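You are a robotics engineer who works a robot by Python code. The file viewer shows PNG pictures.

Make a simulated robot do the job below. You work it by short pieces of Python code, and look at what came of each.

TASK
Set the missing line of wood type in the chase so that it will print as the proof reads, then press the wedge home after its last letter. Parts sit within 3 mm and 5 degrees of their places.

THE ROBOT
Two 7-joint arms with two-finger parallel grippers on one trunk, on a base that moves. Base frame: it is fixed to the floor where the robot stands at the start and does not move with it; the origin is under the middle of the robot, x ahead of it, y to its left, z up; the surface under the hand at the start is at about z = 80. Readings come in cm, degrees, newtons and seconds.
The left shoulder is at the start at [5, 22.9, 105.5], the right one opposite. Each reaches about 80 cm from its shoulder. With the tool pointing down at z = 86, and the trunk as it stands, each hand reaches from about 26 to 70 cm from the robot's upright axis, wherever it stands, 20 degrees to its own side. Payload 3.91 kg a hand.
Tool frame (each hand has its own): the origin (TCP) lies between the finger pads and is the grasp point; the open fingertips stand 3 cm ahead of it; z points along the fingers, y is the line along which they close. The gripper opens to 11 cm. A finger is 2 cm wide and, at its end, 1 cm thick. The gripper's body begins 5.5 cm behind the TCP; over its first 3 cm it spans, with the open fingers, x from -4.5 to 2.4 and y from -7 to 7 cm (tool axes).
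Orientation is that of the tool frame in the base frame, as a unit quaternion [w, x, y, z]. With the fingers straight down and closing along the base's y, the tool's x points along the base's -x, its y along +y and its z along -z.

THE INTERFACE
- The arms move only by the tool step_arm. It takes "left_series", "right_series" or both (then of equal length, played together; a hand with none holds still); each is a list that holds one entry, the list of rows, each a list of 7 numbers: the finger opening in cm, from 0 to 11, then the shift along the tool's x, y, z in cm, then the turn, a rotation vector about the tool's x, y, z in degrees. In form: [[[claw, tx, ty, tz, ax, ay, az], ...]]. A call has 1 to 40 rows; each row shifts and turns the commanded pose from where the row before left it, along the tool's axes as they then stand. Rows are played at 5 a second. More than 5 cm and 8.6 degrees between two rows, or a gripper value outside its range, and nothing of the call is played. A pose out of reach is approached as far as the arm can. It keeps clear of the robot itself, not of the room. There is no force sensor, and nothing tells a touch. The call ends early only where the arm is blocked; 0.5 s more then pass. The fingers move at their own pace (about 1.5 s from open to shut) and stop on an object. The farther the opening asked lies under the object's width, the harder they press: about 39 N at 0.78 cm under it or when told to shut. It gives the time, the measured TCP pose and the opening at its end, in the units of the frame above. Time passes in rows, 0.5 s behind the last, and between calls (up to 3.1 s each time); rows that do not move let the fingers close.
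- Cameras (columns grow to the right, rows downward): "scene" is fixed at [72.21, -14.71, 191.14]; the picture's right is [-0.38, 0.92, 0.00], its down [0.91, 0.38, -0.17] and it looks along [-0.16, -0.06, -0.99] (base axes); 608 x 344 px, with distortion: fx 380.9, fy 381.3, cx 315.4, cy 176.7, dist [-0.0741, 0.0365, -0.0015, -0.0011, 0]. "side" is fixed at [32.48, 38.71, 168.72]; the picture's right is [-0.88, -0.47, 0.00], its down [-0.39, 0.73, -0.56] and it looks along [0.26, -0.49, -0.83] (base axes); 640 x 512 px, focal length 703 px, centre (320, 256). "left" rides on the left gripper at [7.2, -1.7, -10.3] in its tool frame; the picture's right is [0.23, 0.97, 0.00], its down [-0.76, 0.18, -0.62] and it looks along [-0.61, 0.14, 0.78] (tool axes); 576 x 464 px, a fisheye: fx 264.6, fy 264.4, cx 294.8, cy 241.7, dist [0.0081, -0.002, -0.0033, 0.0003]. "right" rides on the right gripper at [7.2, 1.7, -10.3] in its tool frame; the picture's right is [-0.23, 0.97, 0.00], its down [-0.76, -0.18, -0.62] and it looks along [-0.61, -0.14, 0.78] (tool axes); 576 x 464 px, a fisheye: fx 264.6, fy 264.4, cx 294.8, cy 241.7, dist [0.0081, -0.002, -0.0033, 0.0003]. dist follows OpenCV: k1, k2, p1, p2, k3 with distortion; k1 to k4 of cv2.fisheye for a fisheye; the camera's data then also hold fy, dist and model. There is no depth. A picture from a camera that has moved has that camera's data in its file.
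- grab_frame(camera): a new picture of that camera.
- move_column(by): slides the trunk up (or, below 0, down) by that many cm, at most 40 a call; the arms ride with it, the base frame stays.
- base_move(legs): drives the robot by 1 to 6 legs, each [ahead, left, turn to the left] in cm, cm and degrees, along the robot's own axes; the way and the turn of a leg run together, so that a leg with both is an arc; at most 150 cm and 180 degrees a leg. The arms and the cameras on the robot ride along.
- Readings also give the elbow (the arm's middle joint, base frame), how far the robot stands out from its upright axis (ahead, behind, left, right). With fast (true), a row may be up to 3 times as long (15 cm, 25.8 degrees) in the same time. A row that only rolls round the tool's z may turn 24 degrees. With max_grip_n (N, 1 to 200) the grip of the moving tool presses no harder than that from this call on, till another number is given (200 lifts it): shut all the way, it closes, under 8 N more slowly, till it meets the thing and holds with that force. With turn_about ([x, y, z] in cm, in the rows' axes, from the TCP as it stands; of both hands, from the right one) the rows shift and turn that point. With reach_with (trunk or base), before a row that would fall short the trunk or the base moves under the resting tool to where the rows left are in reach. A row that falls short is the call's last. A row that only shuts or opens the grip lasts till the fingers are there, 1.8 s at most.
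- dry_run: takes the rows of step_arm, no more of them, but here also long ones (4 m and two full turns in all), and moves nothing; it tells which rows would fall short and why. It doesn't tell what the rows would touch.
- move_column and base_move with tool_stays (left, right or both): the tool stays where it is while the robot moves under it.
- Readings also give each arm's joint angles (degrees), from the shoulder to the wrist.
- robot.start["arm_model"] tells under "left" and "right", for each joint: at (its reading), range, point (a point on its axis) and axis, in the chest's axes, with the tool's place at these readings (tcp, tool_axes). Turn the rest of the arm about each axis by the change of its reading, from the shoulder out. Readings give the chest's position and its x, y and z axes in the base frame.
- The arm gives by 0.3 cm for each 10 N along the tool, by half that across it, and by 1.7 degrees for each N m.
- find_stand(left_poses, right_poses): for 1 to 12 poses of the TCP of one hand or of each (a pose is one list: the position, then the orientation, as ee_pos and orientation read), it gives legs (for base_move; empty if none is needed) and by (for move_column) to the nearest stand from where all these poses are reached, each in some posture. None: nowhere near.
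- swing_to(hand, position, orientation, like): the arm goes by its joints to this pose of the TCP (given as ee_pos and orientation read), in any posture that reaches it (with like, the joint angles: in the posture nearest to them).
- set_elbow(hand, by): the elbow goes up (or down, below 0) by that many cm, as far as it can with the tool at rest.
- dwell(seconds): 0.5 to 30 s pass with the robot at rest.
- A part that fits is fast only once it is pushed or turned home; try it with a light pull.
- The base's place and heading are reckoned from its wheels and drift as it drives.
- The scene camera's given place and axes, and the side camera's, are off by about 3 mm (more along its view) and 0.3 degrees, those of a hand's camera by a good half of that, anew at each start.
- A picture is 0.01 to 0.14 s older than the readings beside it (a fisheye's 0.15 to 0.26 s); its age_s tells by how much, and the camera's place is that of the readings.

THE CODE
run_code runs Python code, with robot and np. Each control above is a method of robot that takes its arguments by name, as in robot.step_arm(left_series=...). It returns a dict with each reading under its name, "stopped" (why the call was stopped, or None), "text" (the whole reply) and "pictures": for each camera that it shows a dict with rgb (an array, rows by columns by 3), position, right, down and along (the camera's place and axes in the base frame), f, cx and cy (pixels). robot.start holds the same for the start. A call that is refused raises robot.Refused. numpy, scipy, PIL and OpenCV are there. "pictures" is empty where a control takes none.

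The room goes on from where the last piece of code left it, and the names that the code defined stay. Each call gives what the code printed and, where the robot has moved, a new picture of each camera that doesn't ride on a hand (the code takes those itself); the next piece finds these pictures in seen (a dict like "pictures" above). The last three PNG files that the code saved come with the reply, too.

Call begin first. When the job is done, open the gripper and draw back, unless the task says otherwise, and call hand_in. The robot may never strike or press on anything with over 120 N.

Request:
begin()

```text
The code runs in /workdir/runs/start0.
time: 0.0
left_ee_pos: [48.07, 22.66, 101.4]
left_orientation: [-0.001, 0.001, 1.0, 0.0]
left_finger_gap: 11.02
left_joint angles: [92.9, 41.9, -66.7, 91.1, 92.9, -115.2, 50.3]
left_elbow: [29.28, 42.3, 107.59]
right_ee_pos: [39.59, -12.98, 103.66]
right_orientation: [0.0, 0.0, 1.0, 0.0]
right_finger_gap: 11.01
right_joint angles: [96.8, 33.9, -65.6, 106.0, -75.6, 115.2, -103.4]
right_elbow: [31.36, -38.38, 109.41]
trunk travel left (down, up): [-27.5, 22.8]
robot x, y, heading: [0.19, -0.17, 0.0]
stands out: [52.9, 29.5, 49.4, 45.4]
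chest position: [0.04, -0.03, 105.5]
chest axes: [[1.0, 0.0, 0.0], [0.0, 1.0, 0.0], [0.0, 0.0, 1.0]]
at 0 s; pictures: scene, side
```

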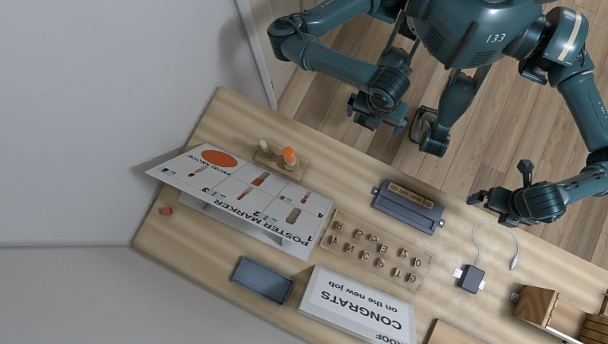

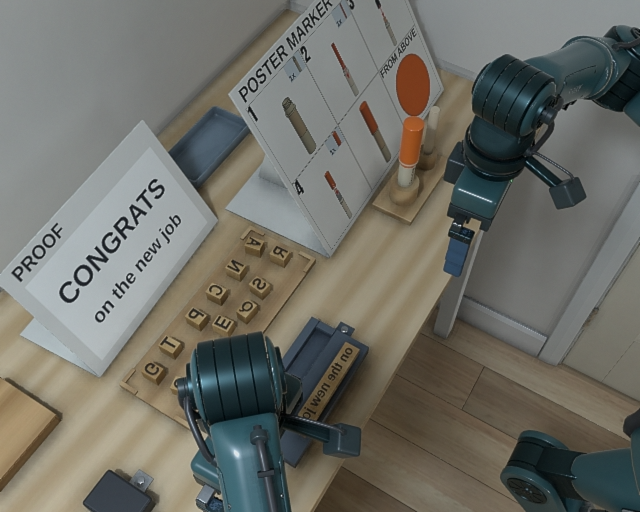

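```python
import numpy as np, cv2
from PIL import Image
print(robot.start.keys())
print(robot.start['text'])
print(robot.start['arm_model'])
P={}
for c in ['scene','side','left','right']:
    r=robot.grab_frame(camera=c)
    p=r['pictures'][c]; P[c]=p
    print(c,{k:v for k,v in p.items() if k!='rgb'})
def save(name,im,box=None,s=1):
    if isinstance(im,dict): im=im['rgb']
    if box is not None: im=im[box[1]:box[3],box[0]:box[2]]
    im=cv2.resize(np.ascontiguousarray(im),None,fx=s,fy=s,interpolation=cv2.INTER_CUBIC)
    Image.fromarray(im).save(name)
save('a.png',P['scene'],(300,160,480,344),5)
save('b.png',P['left'],None,2)
save('c.png',P['right'],None,2)
```

```text
dict_keys(['stopped', 'text', 'time', 'left_ee_pos', 'left_orientation', 'left_finger_gap', 'left_joint angles', 'left_elbow', 'right_ee_pos', 'right_orientation', 'right_finger_gap', 'right_joint angles', 'right_elbow', 'trunk travel left (down, up)', 'robot x, y, heading', 'stands out', 'chest position', 'chest axes', 'pictures', 'arm_model'])
time: 0.0
left_ee_pos: [48.07, 22.66, 101.4]
left_orientation: [-0.001, 0.001, 1.0, 0.0]
left_finger_gap: 11.02
left_joint angles: [92.9, 41.9, -66.7, 91.1, 92.9, -115.2, 50.3]
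left_elbow: [29.28, 42.3, 107.59]
right_ee_pos: [39.59, -12.98, 103.66]
right_orientation: [0.0, 0.0, 1.0, 0.0]
right_finger_gap: 11.01
right_joint angles: [96.8, 33.9, -65.6, 106.0, -75.6, 115.2, -103.4]
right_elbow: [31.36, -38.38, 109.41]
trunk travel left (down, up): [-27.5, 22.8]
robot x, y, heading: [0.19, -0.17, 0.0]
stands out: [52.9, 29.5, 49.4, 45.4]
chest position: [0.04, -0.03, 105.5]
chest axes: [[1.0, 0.0, 0.0], [0.0, 1.0, 0.0], [0.0, 0.0, 1.0]]
{'left': {'at': [92.9, 41.91, -66.7, 91.13, 92.92, -115.17, 50.33], 'range': [[-66.0, 170.0], [-23.0, 147.0], [-147.0, 147.0], [2.0, 144.0], [-164.0, 164.0], [-115.0, 115.0], [-172.0, 172.0]], 'point': [[5.0, 16.46, 0.0], [5.0, 22.9, 0.0], [11.91, 29.11, 0.35], [29.23, 42.24, 2.02], [36.28, 36.86, 6.19], [48.07, 22.65, 14.87], [48.07, 22.65, 9.37]], 'axis': [[0.0, -1.0, 0.0], [-0.0506, 0.0, 0.9987], [-0.7433, -0.6679, -0.0377], [0.3104, -0.2944, -0.9039], [-0.5778, 0.6966, -0.4253], [-0.7697, -0.6384, 0.0001], [0.0001, 0.0, 1.0]], 'slides': [False, False, False, False, False, False, False], 'tcp': [48.07, 22.65, -4.13], 'tool_axes': [[-1.0, 0.0, 0.0001], [0.0, 1.0, 0.0], [-0.0001, 0.0, -1.0]]}, 'right': {'at': [96.82, 33.91, -65.58, 106.03, -75.62, 115.16, -103.42], 'range': [[-66.0, 170.0], [-23.0, 147.0], [-147.0, 147.0], [2.0, 144.0], [-164.0, 164.0], [-115.0, 115.0], [-172.0, 172.0]], 'point': [[5.0, -16.46, 0.0], [5.0, -22.9, 0.0], [12.66, -28.09, 0.92], [31.45, -38.68, 4.0], [35.31, -30.89, 8.53], [39.59, -12.93, 17.21], [39.59, -12.93, 11.71]], 'axis': [[0.0, -1.0, 0.0], [0.1188, 0.0, -0.9929], [0.824, -0.5579, 0.0986], [-0.3372, -0.343, 0.8767], [0.2101, 0.8803, 0.4253], [-0.9727, 0.2321, 0.0001], [-0.0001, 0.0001, -1.0]], 'slides': [False, False, False, False, False, False, False], 'tcp': [39.59, -12.93, -1.79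], 'tool_axes': [[-1.0, 0.0, 0.0001], [0.0, 1.0, 0.0001], [-0.0001, 0.0001, -1.0]]}}
scene {'position': array([ 72.21, -14.71, 191.14]), 'right': array([-0.3838,  0.9234,  0.    ]), 'down': array([ 0.9102,  0.3783, -0.1685]), 'along': array([-0.1556, -0.0647, -0.9857]), 'f': 380.9, 'cx': 315.4, 'cy': 176.7, 'fy': 381.3, 'dist': array([-0.0741,  0.0365, -0.0015, -0.0011,  0.    ]), 'model': 'radial', 'age_s': 0.069}
side {'position': array([ 32.48,  38.71, 168.72]), 'right': array([-0.8822, -0.4709,  0.    ]), 'down': array([-0.3904,  0.7314, -0.5592]), 'along': array([ 0.2633, -0.4933, -0.8291]), 'f': 703.4, 'cx': 320.0, 'cy': 256.0, 'age_s': 0.081}
left {'position': array([ 40.91,  21.01, 111.76]), 'right': array([-2.272e-01,  9.738e-01,  1.000e-04]), 'down': array([0.7621, 0.1778, 0.6226]), 'along': array([ 0.6064,  0.1415, -0.7825]), 'f': 264.6, 'cx': 294.8, 'cy': 241.7, 'fy': 264.4, 'dist': array([ 0.0081, -0.002 , -0.0033,  0.0003]), 'model': 'fisheye', 'age_s': 0.187}
right {'position': array([ 32.31, -11.16, 114.2 ]), 'right': array([ 2.271e-01,  9.738e-01, -8.000e-04]), 'down': array([ 0.762 , -0.1773,  0.6227]), 'along': array([ 0.6064, -0.1421, -0.7824]), 'f': 264.6, 'cx': 294.8, 'cy': 241.7, 'fy': 264.4, 'dist': array([ 0.0081, -0.002 , -0.0033,  0.0003]), 'model': 'fisheye', 'age_s': 0.249}
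at 0 s; pictures: a.png, b.png, c.png
```

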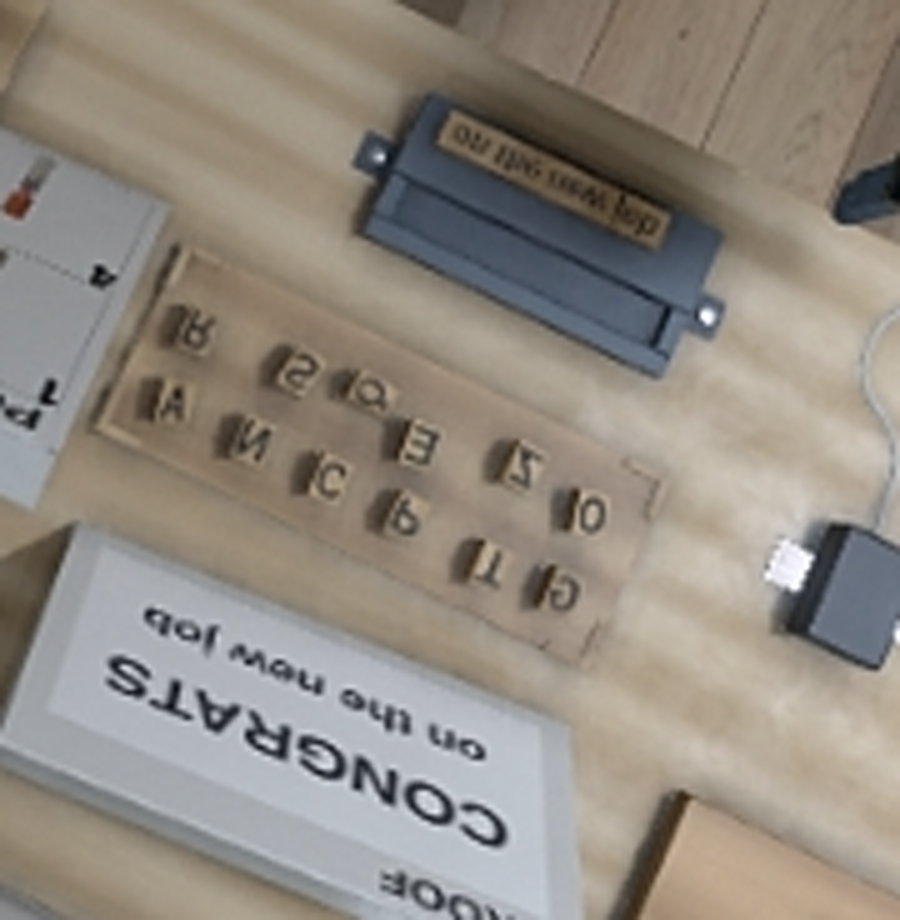

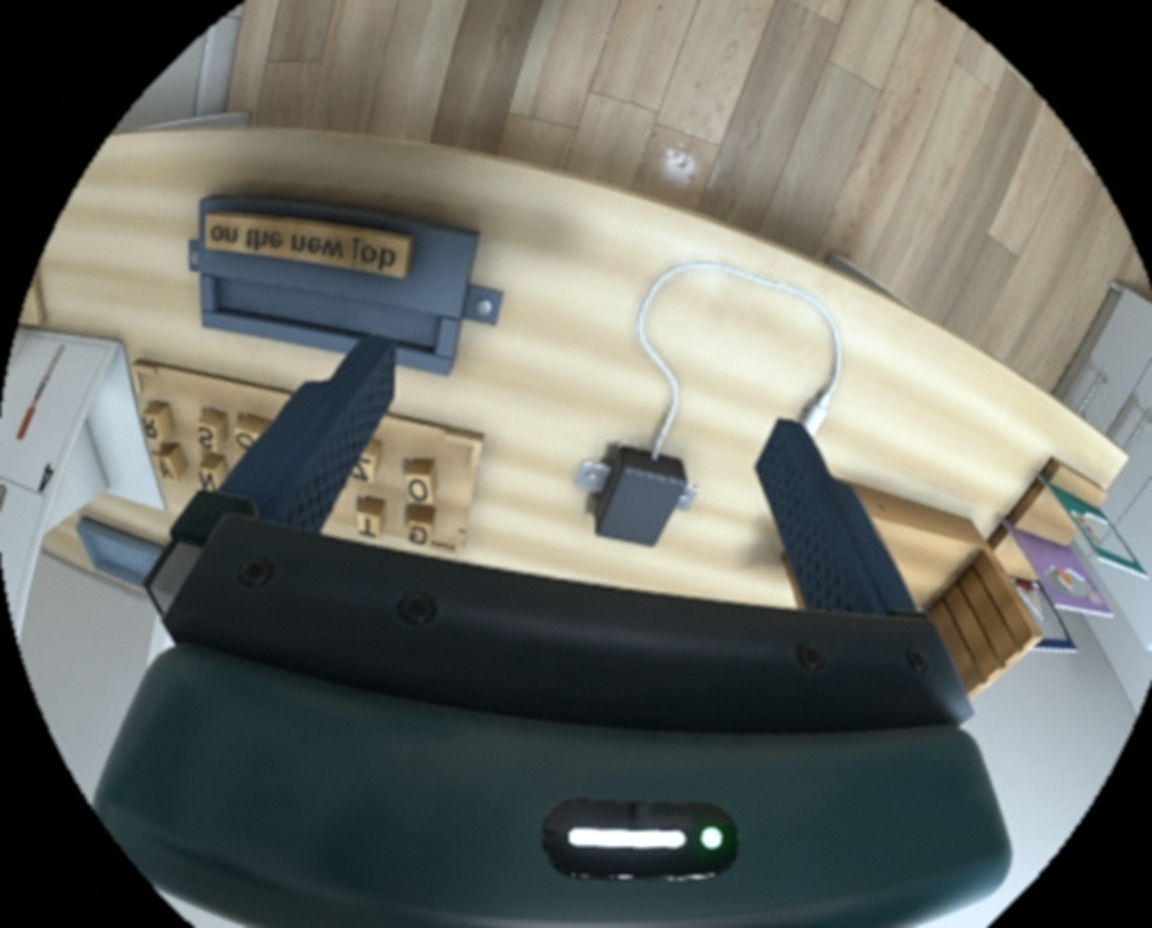

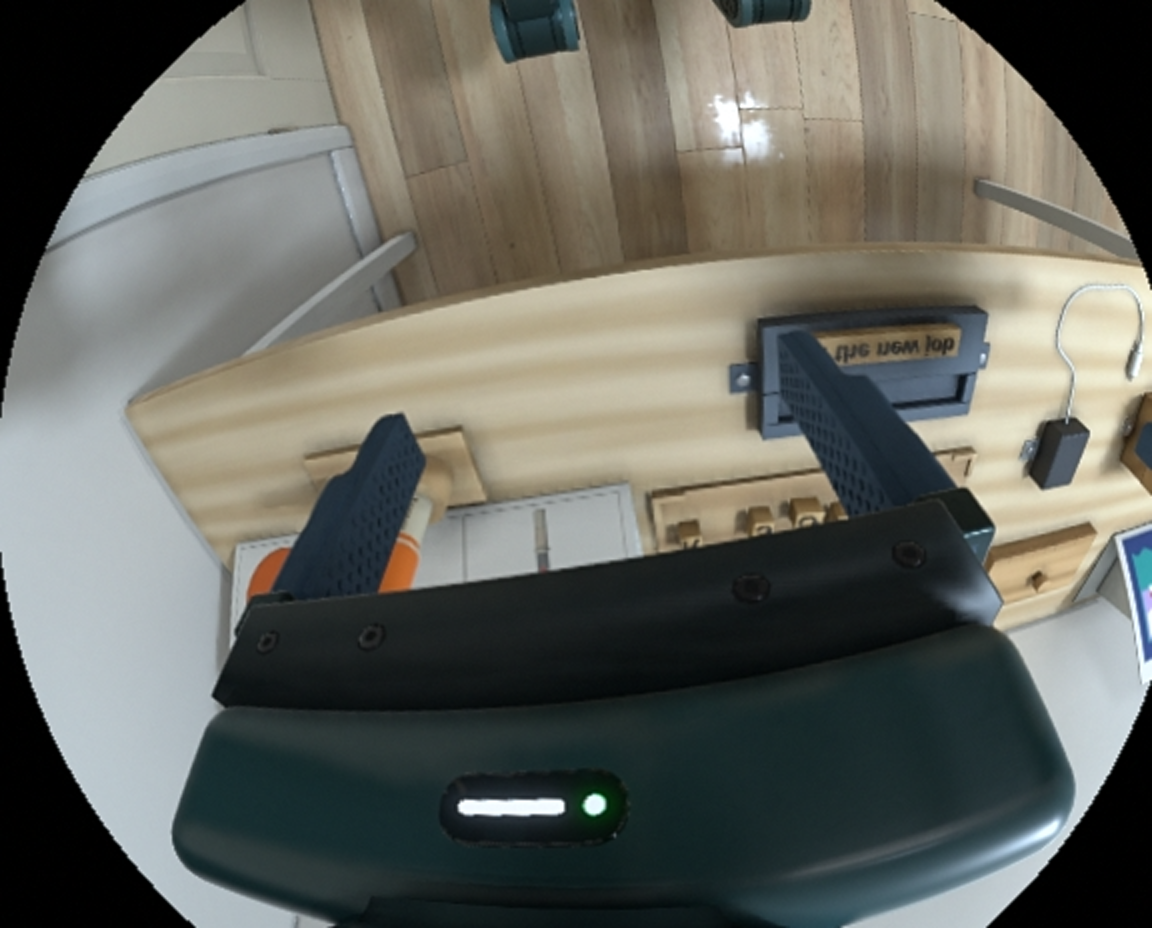

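```python
from scipy.spatial.transform import Rotation as Rot
def proj(p,X):
    X=np.asarray(X,float); d=X-p['position']
    x=d@p['right']; y=d@p['down']; z=d@p['along']
    fx=p['f']; fy=p.get('fy',fx); m=p.get('model')
    if m=='fisheye':
        r=np.hypot(x,y); th=np.arctan2(r,z); k=p['dist']
        td=th*(1+k[0]*th**2+k[1]*th**4+k[2]*th**6+k[3]*th**8)
        s=td/np.maximum(r,1e-9); u=x*s; v=y*s
    else:
        u=x/z; v=y/z
        if m=='radial':
            k1,k2,p1,p2,k3=p['dist']; r2=u*u+v*v; g=1+k1*r2+k2*r2**2+k3*r2**3
            u,v=u*g+2*p1*u*v+p2*(r2+2*u*u), v*g+p1*(r2+2*v*v)+2*p2*u*v
    return np.stack([u*fx+p['cx'],v*fy+p['cy']],-1)
def ray(p,uv):
    uv=np.asarray(uv,float).reshape(-1,1,2)
    K=np.array([[p['f'],0,p['cx']],[0,p.get('fy',p['f']),p['cy']],[0,0,1.]])
    m=p.get('model')
    if m=='fisheye': n=cv2.fisheye.undistortPoints(uv,K,np.array(p['dist'],float))
    elif m=='radial': n=cv2.undistortPoints(uv,K,np.array(p['dist'],float))
    else: n=cv2.undistortPoints(uv,K,None)
    n=n.reshape(-1,2)
    d=n[:,:1]*p['right']+n[:,1:]*p['down']+p['along']
    return d/np.linalg.norm(d,axis=1,keepdims=True)
def onz(p,uv,z):
    d=ray(p,uv); t=(z-p['position'][2])/d[:,2]
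    return p['position']+d*t[:,None]
def tri(obs):
    A=np.zeros((3,3)); b=np.zeros(3)
    for p,uv in obs:
        d=ray(p,uv)[0]; M=np.eye(3)-np.outer(d,d); A+=M; b+=M@p['position']
    X=np.linalg.solve(A,b)
    return X,[np.round(proj(p,X)-uv,1) for p,uv in obs]
def ortho(p,x0,x1,y0,y1,z,s=30,grid=5):
    # robot's view: up = +x, left = +y
    W=int((y1-y0)*s); H=int((x1-x0)*s)
    yy=y1-(np.arange(W)+.5)/s; xx=x1-(np.arange(H)+.5)/s
    Y,X=np.meshgrid(yy,xx)
    uv=proj(p,np.stack([X,Y,np.full_like(X,z)],-1)).astype(np.float32)
    im=cv2.remap(p['rgb'],uv[...,0],uv[...,1],cv2.INTER_CUBIC)
    if grid:
        for x in np.arange(np.ceil(x0/grid)*grid,x1,grid):
            r=int((x1-x)*s); cv2.line(im,(0,r),(12,r),(255,0,0),1); cv2.putText(im,'%g'%x,(14,r+4),0,.45,(255,0,0),1)
            for y in np.arange(np.ceil(y0/grid)*grid,y1,grid):
                cv2.drawMarker(im,(int((y1-y)*s),r),(255,0,0),0,5,1)
        for y in np.arange(np.ceil(y0/grid)*grid,y1,grid):
            c=int((y1-y)*s); cv2.line(im,(c,0),(c,12),(255,0,0),1); cv2.putText(im,'%g'%y,(c-8,26),0,.45,(255,0,0),1)
    return im
save('a.png',ortho(P['scene'],30,90,-60,60,80,12))
save('b.png',ortho(P['side'],30,80,-30,30,80,20))
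save('c.png',P['side'],(100,200,400,500),4)
```

```text
at 0 s; pictures: a.png, b.png, c.png
```

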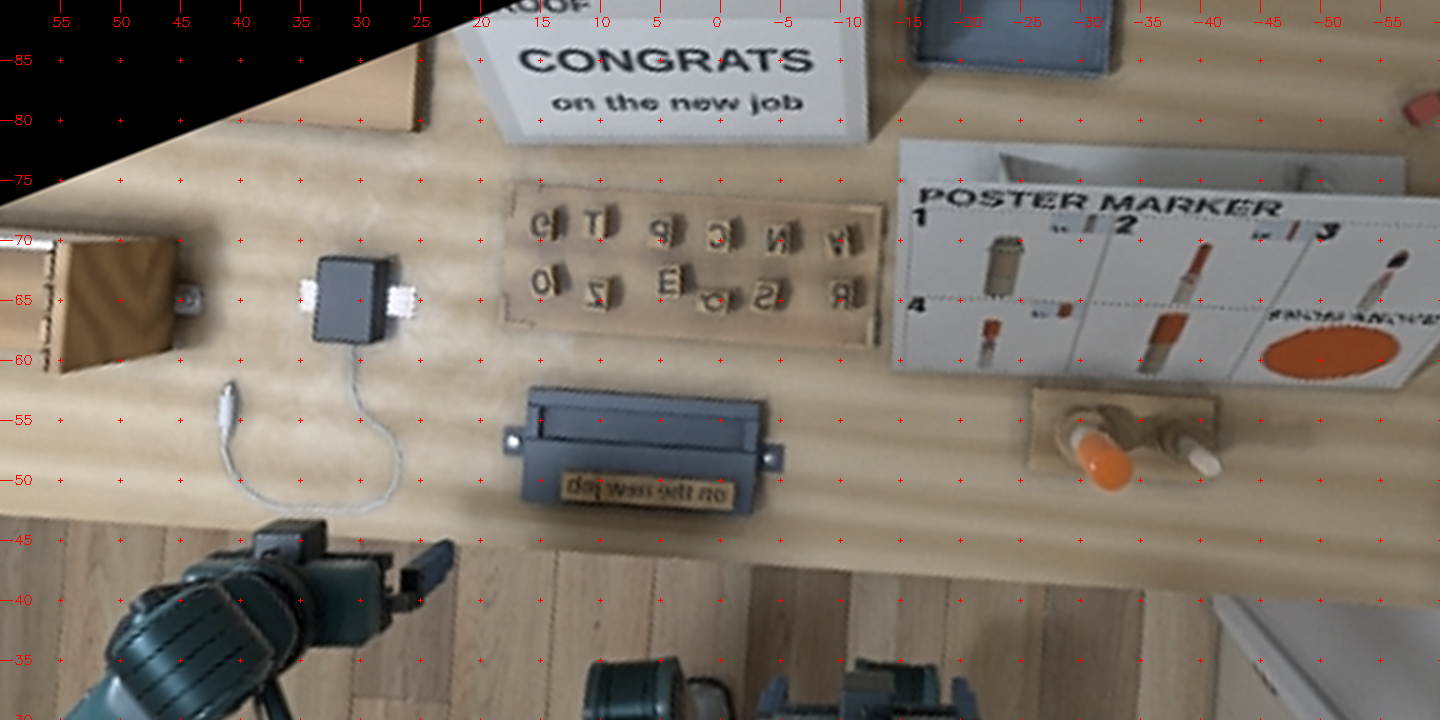

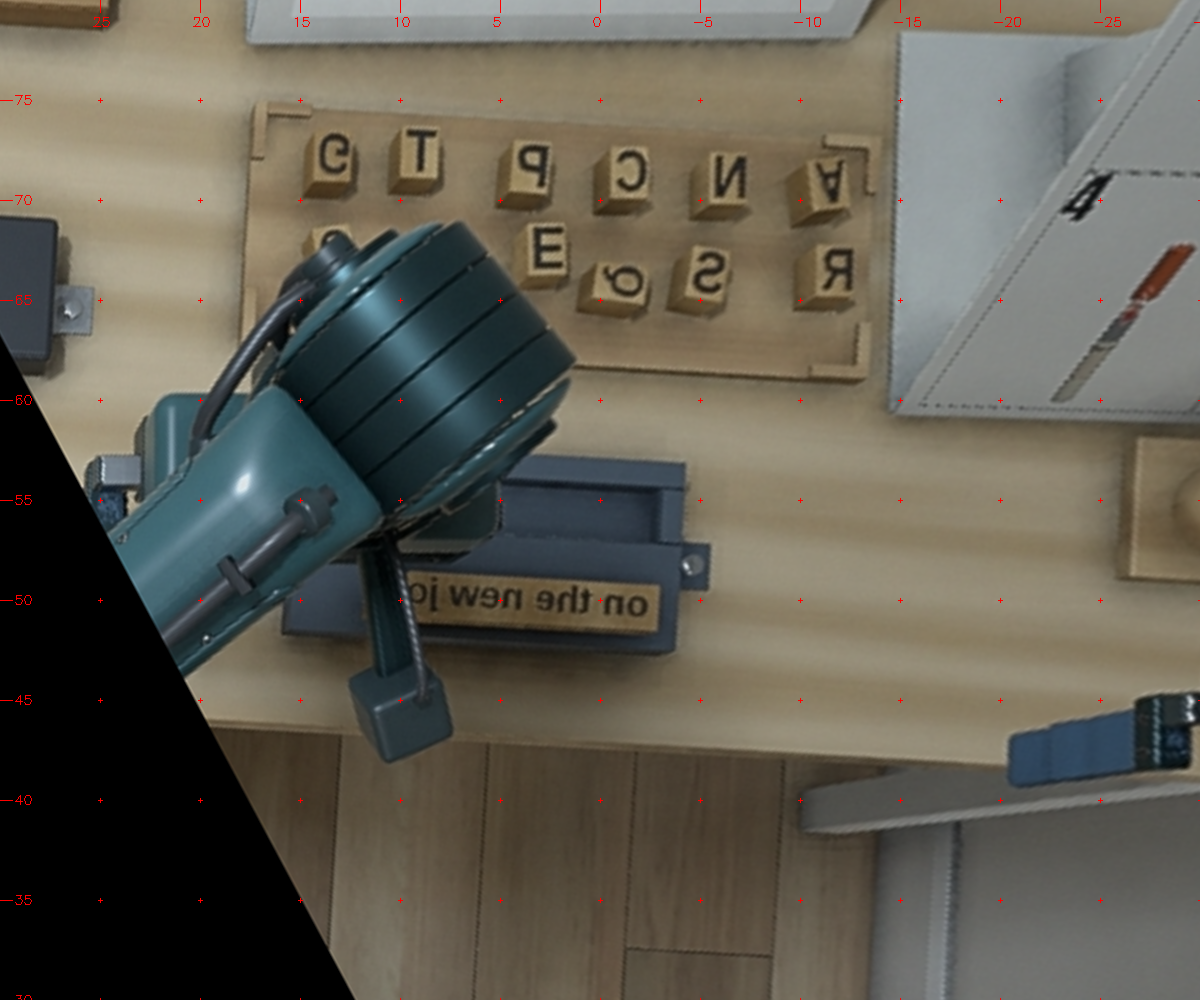

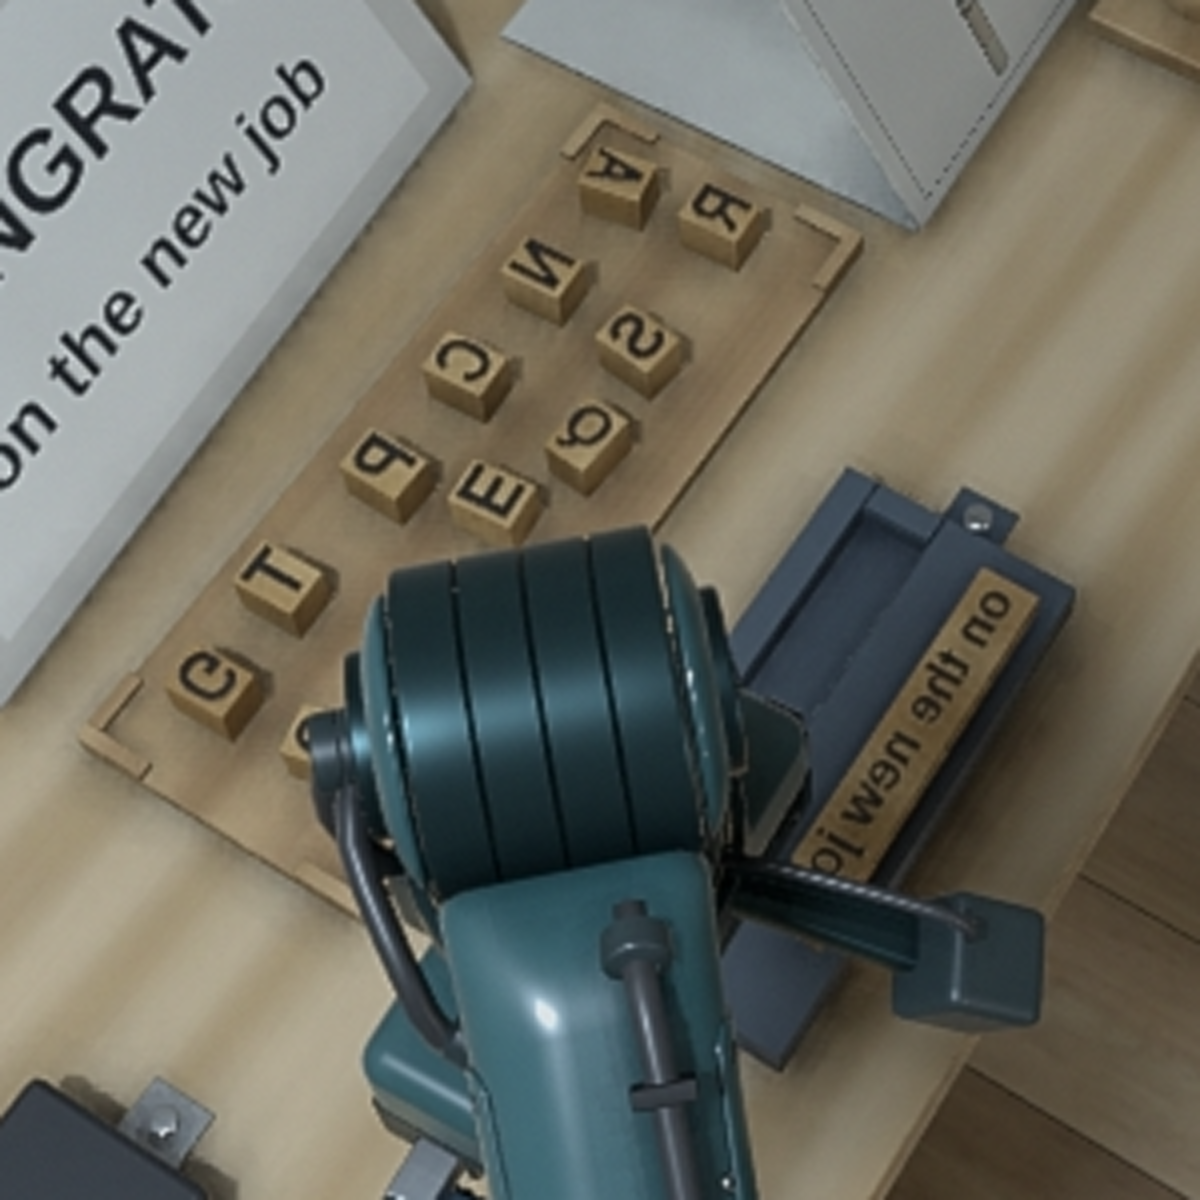

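```python
def q2R(q): return Rot.from_quat([q[1],q[2],q[3],q[0]]).as_matrix()
def R2q(R):
    q=Rot.from_matrix(R).as_quat(); return [q[3],q[0],q[1],q[2]]
R0=np.diag([-1.,1,-1])
def Rz(a): return Rot.from_euler('z',a,degrees=True).as_matrix()
def Ry(a): return Rot.from_euler('y',a,degrees=True).as_matrix()
def Rx(a): return Rot.from_euler('x',a,degrees=True).as_matrix()
last=robot.grab_frame(camera='scene')
print(last['text'])
save('a.png',P['scene'],(130,80,340,320),4)
save('b.png',P['scene'],(400,170,608,344),5)
save('c.png',P['side'],(140,0,480,260),3)
```

```text
taken
at 0 s; pictures: a.png, b.png, c.png
```

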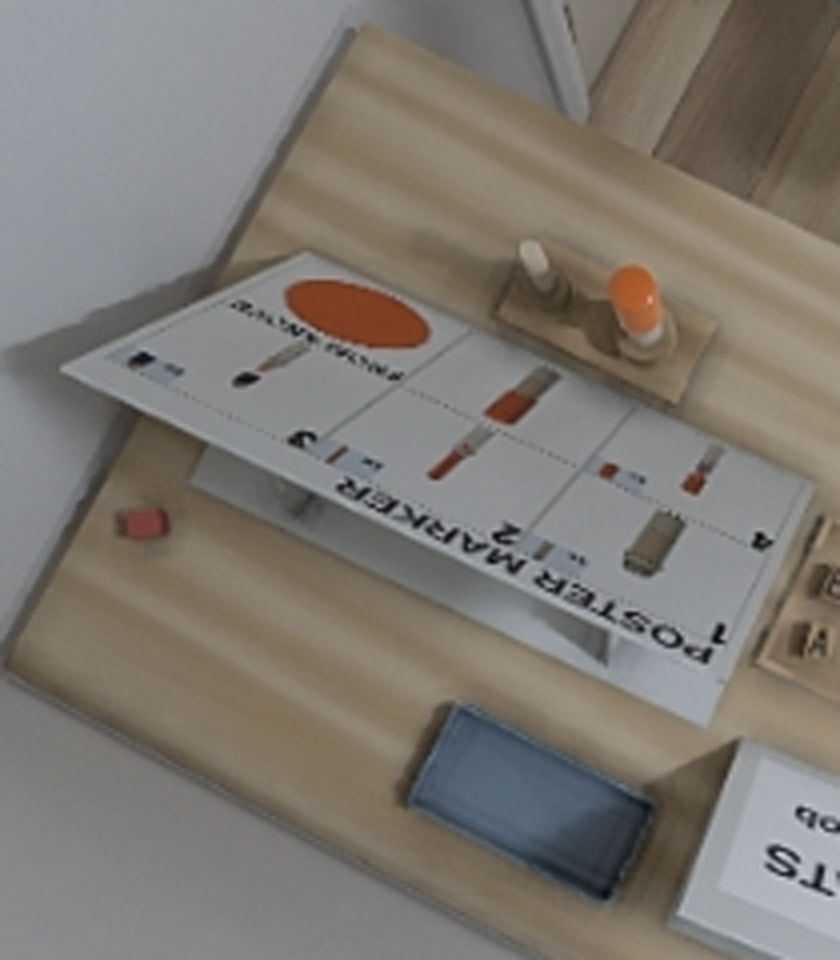

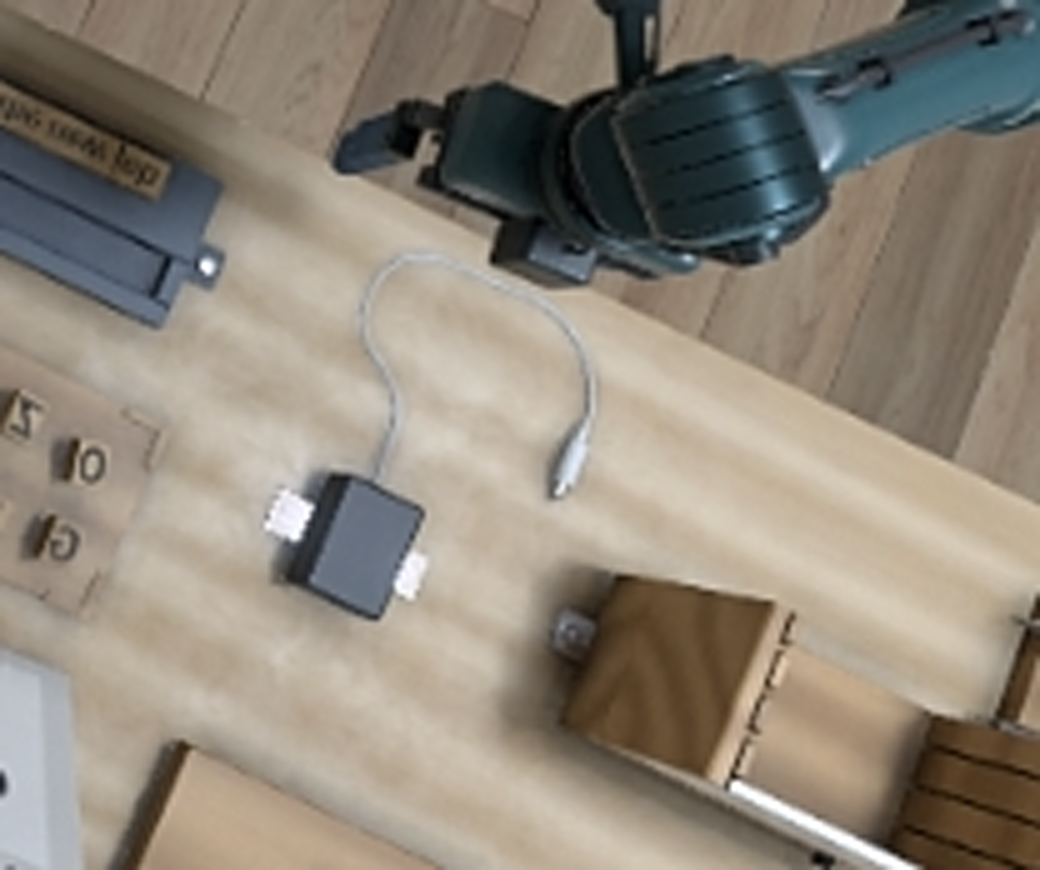

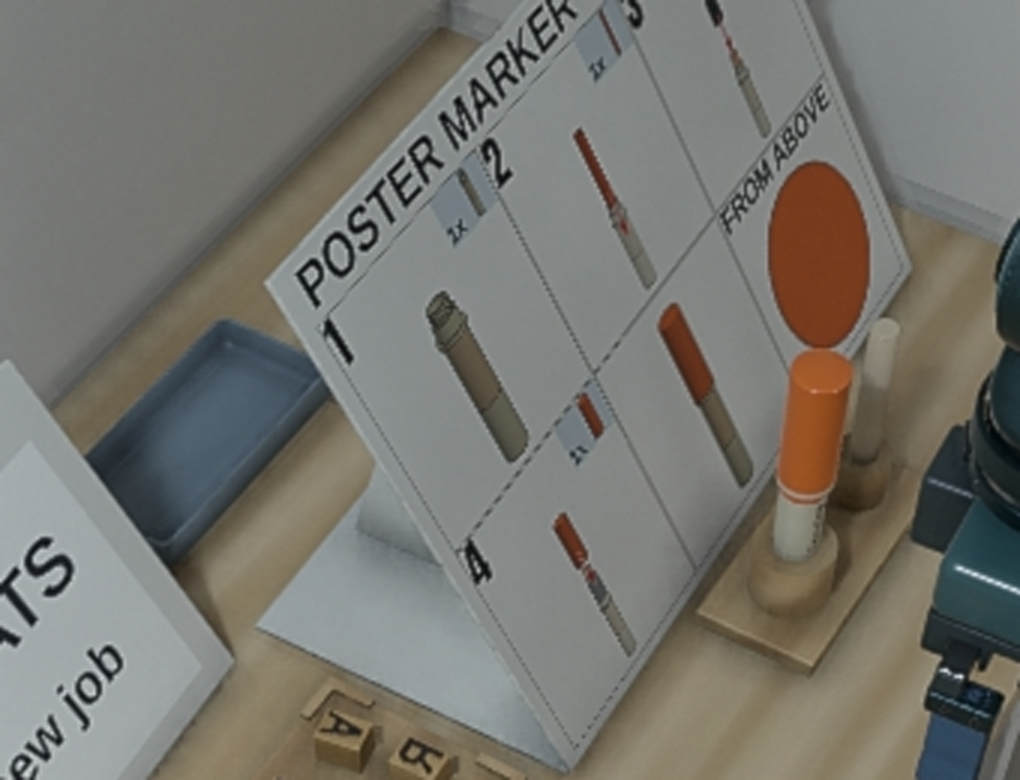

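```python
st=dict(robot.start)
def upd(r):
    global st
    if 'left_ee_pos' in r: st=r
    return r
def pose(h): return np.array(st[h+'_ee_pos'],float), q2R(st[h+'_orientation'])
cmd={h:pose(h) for h in ['left','right']}
cmd['left']=(cmd['left'][0],R0.copy()); cmd['right']=(cmd['right'][0],R0.copy())
gap={'left':11.,'right':11.}
def mkrows(p0,Ra,p1,Rb,g,v=3.,w=7.,n=None):
    rv=Rot.from_matrix(Ra.T@Rb).as_rotvec(degrees=True)
    if n is None: n=int(max(1,np.ceil(np.linalg.norm(p1-p0)/v),np.ceil(np.linalg.norm(rv)/w)))
    rows=[];Rc=Ra.copy()
    for i in range(n):
        t=Rc.T@((p1-p0)/n); rows.append([float(g),*map(float,t),*map(float,rv/n)])
        Rc=Rc@Rot.from_rotvec(rv/n,degrees=True).as_matrix()
    return rows
def rep(h):
    p,R=pose(h); e=Rot.from_matrix(R@cmd[h][1].T).as_rotvec(degrees=True)
    print(h,'t',st['time'],'pos',p,'err',np.round(p-cmd[h][0],2),'rerr',np.round(e,1),'gap',st[h+'_finger_gap'],'stop',st['stopped'])
def go(h,p=None,R=None,g=None,v=3.,w=7.,n=None,hold=0,quiet=False,**kw):
    p0,Ra=cmd[h]
    p=p0.copy() if p is None else np.array(p,float); R=Ra if R is None else R
    if g is None: g=gap[h]
    rows=mkrows(p0,Ra,p,R,g,v,w,n)+[[float(g),0,0,0,0,0,0]]*hold
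    for i in range(0,len(rows),40):
        r=upd(robot.step_arm(**{h+'_series':[rows[i:i+40]]},**kw))
        if r['stopped']: break
    gap[h]=g
    if r['stopped']:
        print('STOPPED',r['text']); cmd[h]=pose(h)
    else: cmd[h]=(p,R)
    if not quiet: rep(h)
    return r
def pic(c): return robot.grab_frame(camera=c)['pictures'][c]
r=go('left',[58,8,97])
print(r['text'], r['pictures'].keys())
L1=pic('left')
save('a.png',L1,None,2)
save('b.png',ortho(L1,44,62,-8,22,81.5,40))
```

```text
left t 1.9 pos [57.78  8.   96.85] err [-0.22  0.   -0.15] rerr [ 0.1  0.2 -0.1] gap 11.02 stop None
time: 1.9
left_ee_pos: [57.78, 8.0, 96.85]
left_orientation: [-0.002, 0.001, 1.0, 0.001]
left_finger_gap: 11.02
left_joint angles: [99.8, 11.6, -87.1, 55.1, 95.2, -99.6, 44.1]
left_elbow: [35.16, 27.2, 110.6]
right_ee_pos: [39.59, -12.96, 103.65]
right_orientation: [0.0, 0.0, 1.0, 0.0]
right_finger_gap: 11.01
right_joint angles: [96.9, 33.8, -65.5, 105.9, -75.5, 115.3, -103.4]
right_elbow: [31.36, -38.38, 109.41]
left joints allow a turn about the tool's z of: [210.0, -130.0]
trunk travel left (down, up): [-27.5, 22.8]
robot x, y, heading: [0.19, -0.17, 0.0]
stands out: [62.7, 29.5, 33.6, 45.4]
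chest position: [-0.06, -0.01, 105.44]
chest axes: [[1.0, 0.0001, 0.0], [-0.0001, 1.0, -0.0001], [0.0, 0.0001, 1.0]] dict_keys([])
at 2 s; pictures: scene, side, a.png, b.png
```

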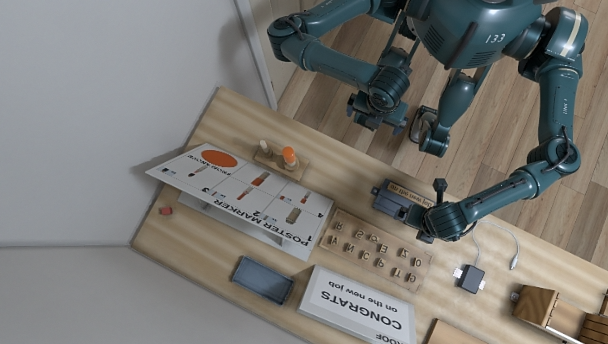

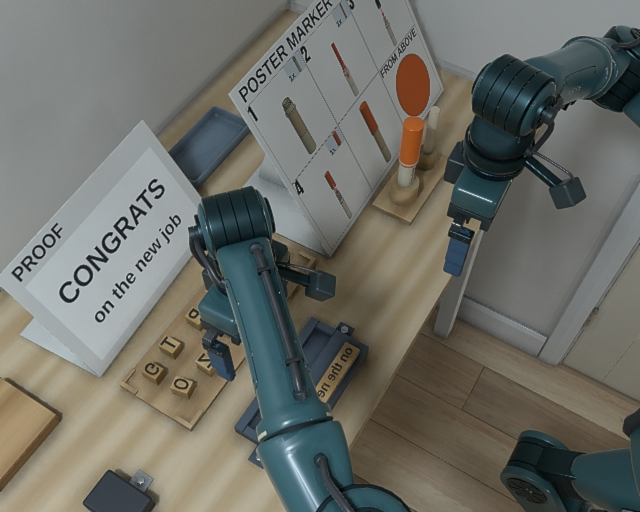

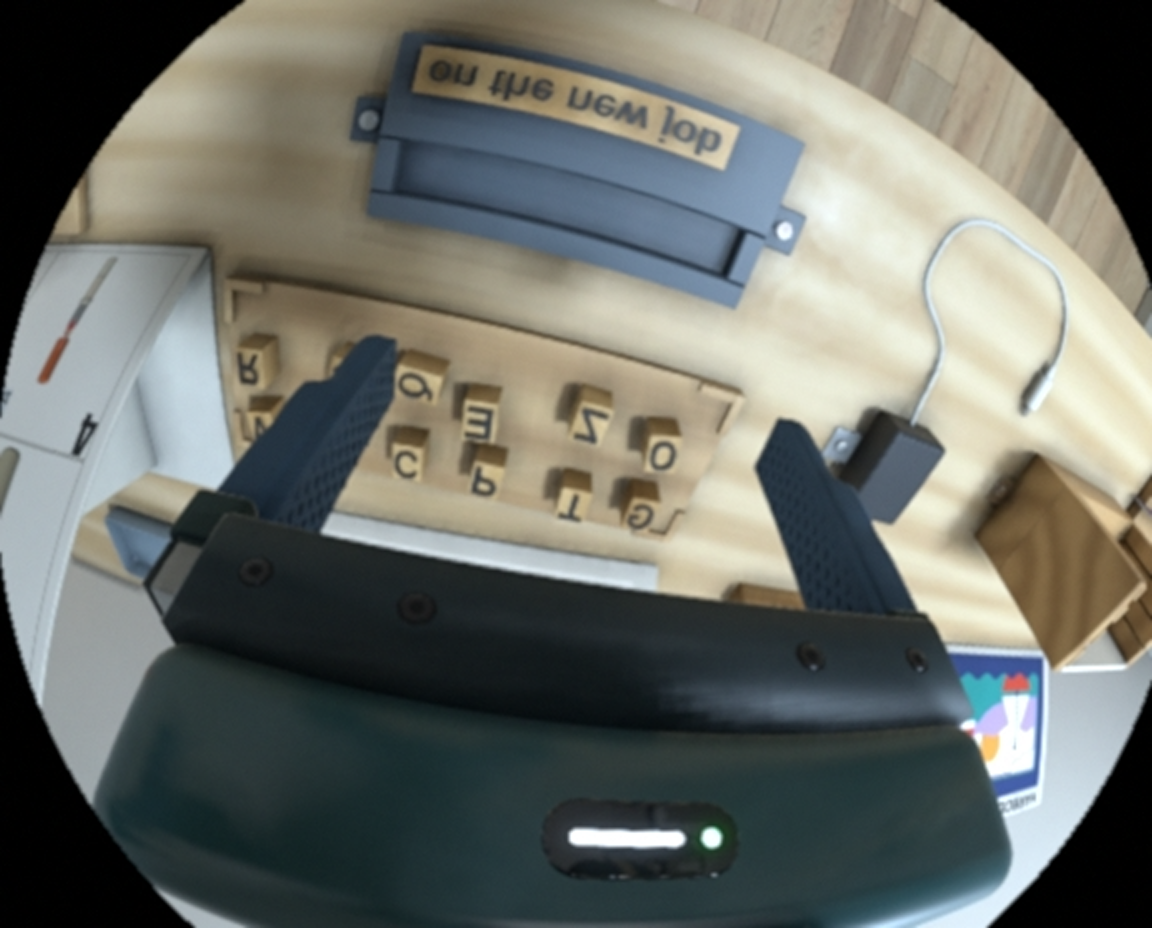

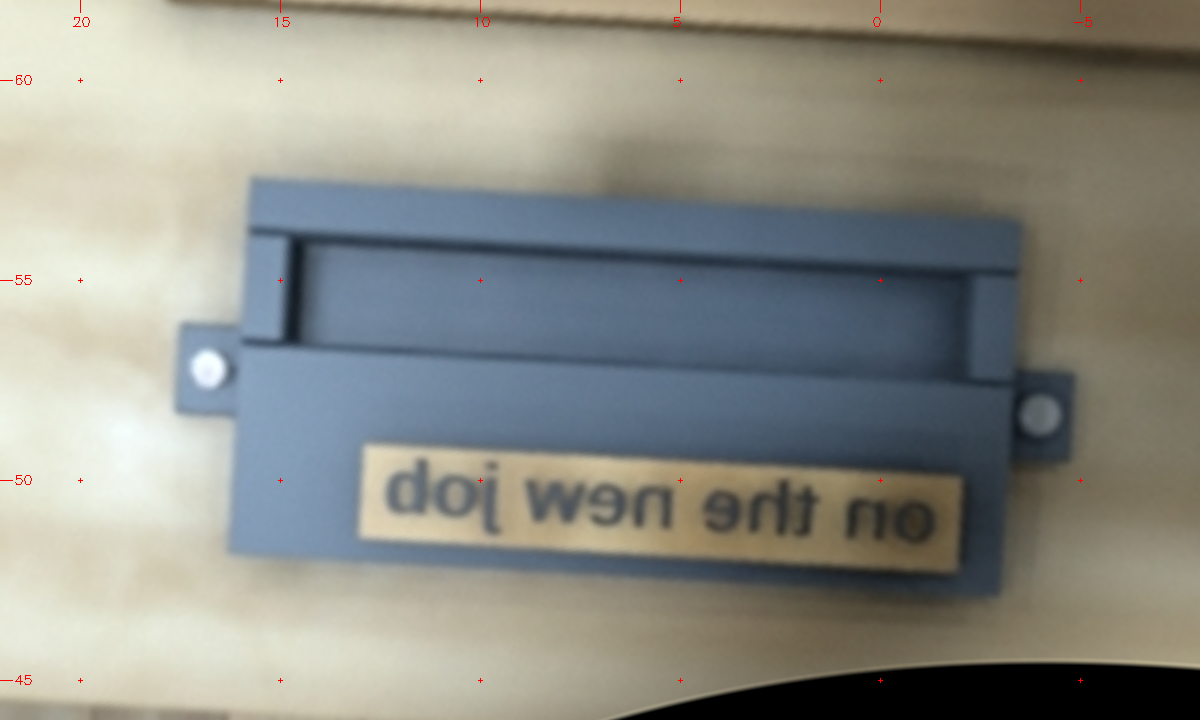

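```python
go('left',[52,22,112])
r=go('left',[52,25,125],Ry(-25)@R0)
print(r['text'])
L2=pic('left')
save('a.png',L2['rgb'][::-1,::-1],None,2)
save('b.png',ortho(L2,35,115,-30,110,80,10,10))
```

```text
left t 4.0 pos [ 51.89  21.91 111.92] err [-0.11 -0.09 -0.08] rerr [-0.1  0.1 -0.1] gap 11.02 stop None
left t 5.5 pos [ 51.93  24.71 124.93] err [-0.07 -0.29 -0.07] rerr [-0.2  0.  -0. ] gap 11.02 stop None
time: 5.5
left_ee_pos: [51.93, 24.71, 124.93]
left_orientation: [0.216, 0.0, 0.976, -0.002]
left_finger_gap: 11.02
left_joint angles: [136.7, 34.0, -96.2, 65.1, 104.1, -102.8, 31.7]
left_elbow: [23.51, 38.86, 124.71]
right_ee_pos: [39.59, -12.99, 103.66]
right_orientation: [0.0, 0.0, 1.0, 0.0]
right_finger_gap: 11.01
right_joint angles: [96.8, 33.9, -65.6, 106.0, -75.6, 115.2, -103.4]
right_elbow: [31.4, -38.69, 109.35]
left joints allow a turn about the tool's z of: [200.0, -140.0]
trunk travel left (down, up): [-27.5, 22.8]
robot x, y, heading: [0.19, -0.17, 0.0]
stands out: [54.2, 29.5, 45.0, 45.4]
chest position: [-0.08, -0.02, 105.48]
chest axes: [[1.0, 0.0, -0.0001], [0.0, 1.0, 0.0], [0.0001, 0.0, 1.0]]
at 5 s; pictures: scene, side, a.png, b.png
```

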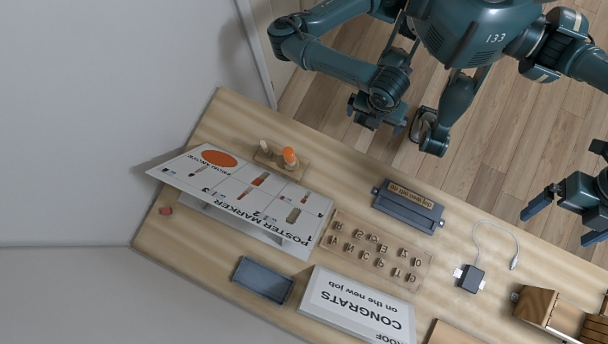

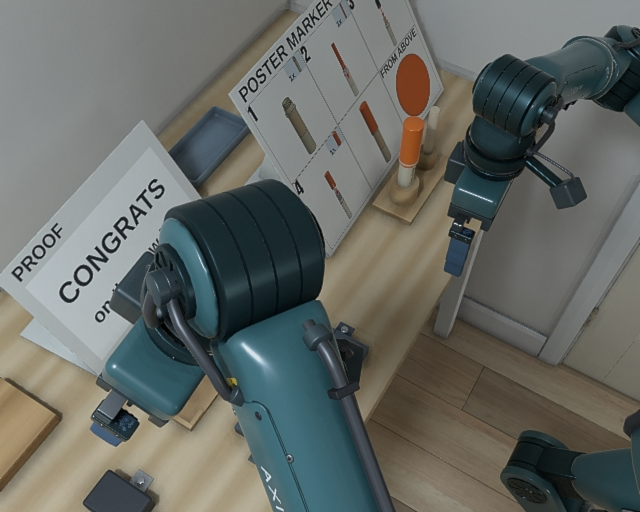

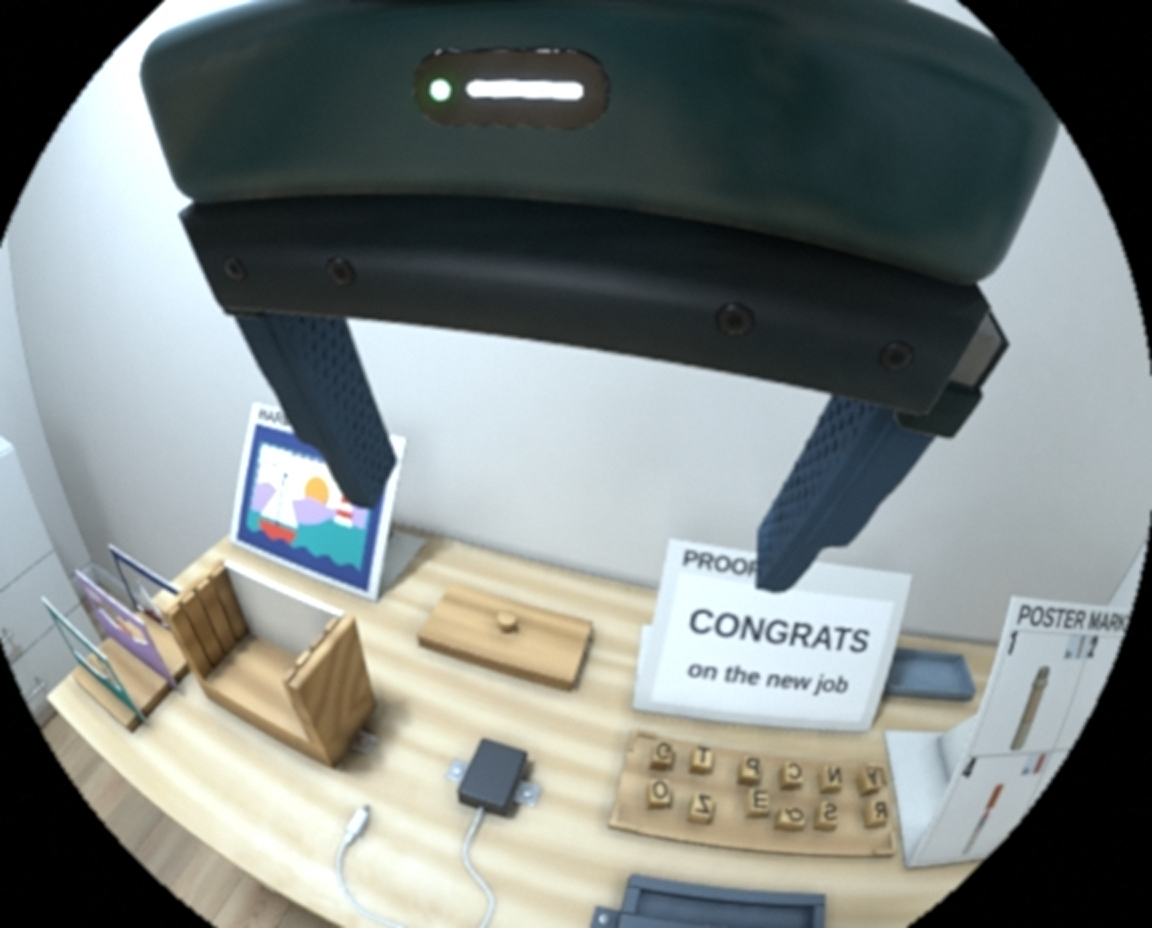

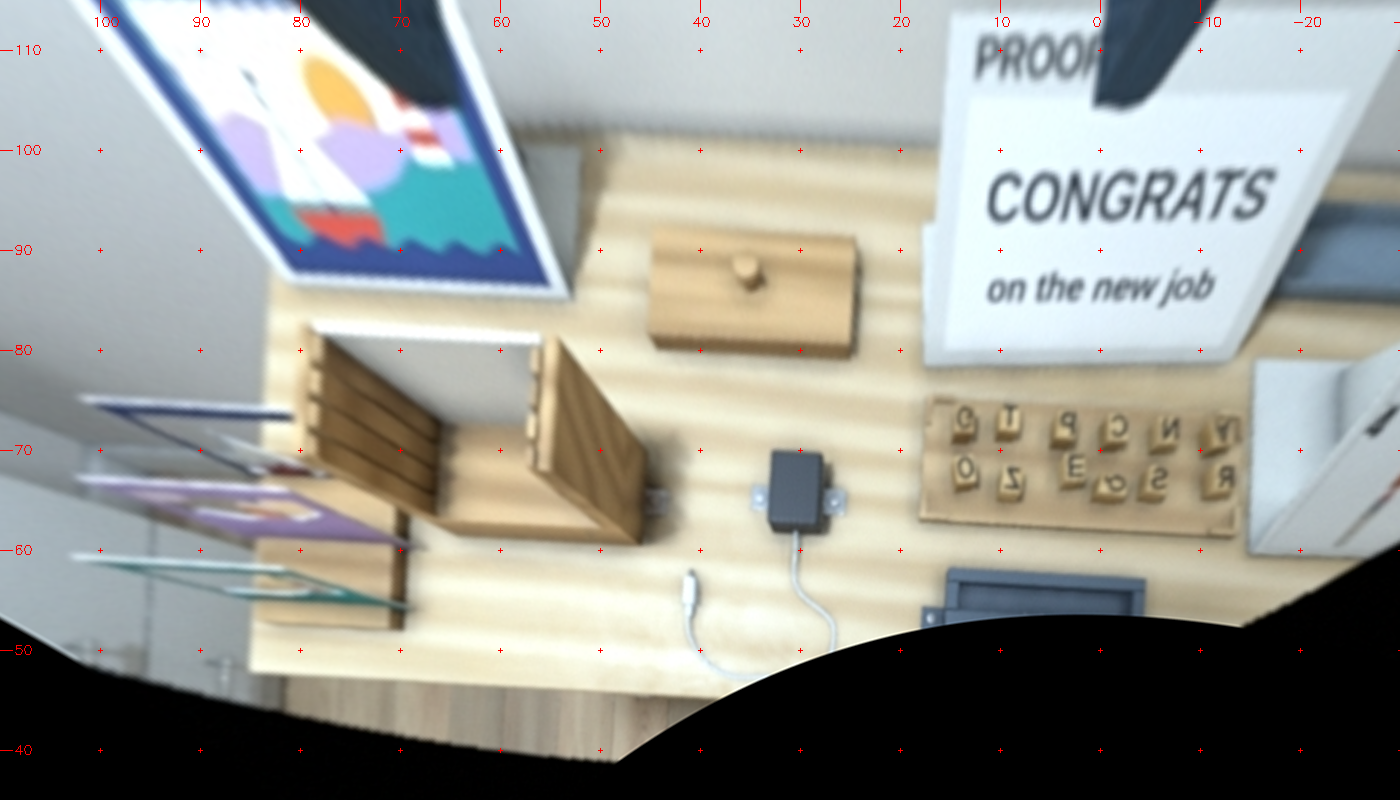

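```python
S=P['scene']; D=P['side']
print('poster TL',tri([(S,(307.3,260.7)),(D,(228.5,94))]))
print('poster BL',tri([(S,(333.5,201)),(D,(329.5,256.5))]))
print('poster BR',tri([(S,(206.5,143.3)),(D,(443,89.5))]))
print('proof TR',tri([(S,(297,311)),(D,(142,120))]))
print('proof BR',tri([(S,(316,265)),(D,(217.5,220.5))]))
print('marker top',tri([(S,(288.5,151.5)),(D,(413,122))]))
X,_=tri([(S,(307.3,260.7)),(D,(228.5,94))])
print('poster TR',onz(S,(145.5,172),X[2]))
print('red',onz(S,(166,211),81.5))
print('table corners',onz(S,[(220,86),(132,247)],80))
save('a.png',S,(145,190,190,230),20)
save('b.png',seen['scene'],(145,190,190,230),20)
```

```text
poster TL (array([ 75.9209463 , -15.36370714, 105.00294401]), [array([-1. , -4.6]), array([-8. ,  0.5])])
poster BL (array([ 59.27663545, -14.38233756,  80.40681324]), [array([-0.1, -0.3]), array([-0.5,  0.1])])
poster BR (array([ 57.95512995, -56.08476609,  80.53511361]), [array([0. , 0.1]), array([ 0.2, -0. ])])
proof TR (array([ 88.87045917, -12.63166613,  96.71121389]), [array([-0.3, -1.2]), array([-2.1,  0.1])])
proof BR (array([ 78.07065722, -12.13790481,  80.30755867]), [array([-0.2, -0.7]), array([-1.2,  0.1])])
marker top (array([ 54.1609202 , -29.5372424 ,  97.77592869]), [array([0. , 0.1]), array([ 0.2, -0. ])])
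poster TR [[ 72.78840176 -57.28766932 105.00294401]]
red [[ 80.91446672 -58.09490359  81.5       ]]
table corners [[ 39.67597674 -60.33427999  80.        ]
 [ 94.43078092 -63.39274007  80.        ]]
at 5 s; pictures: a.png, b.png
```

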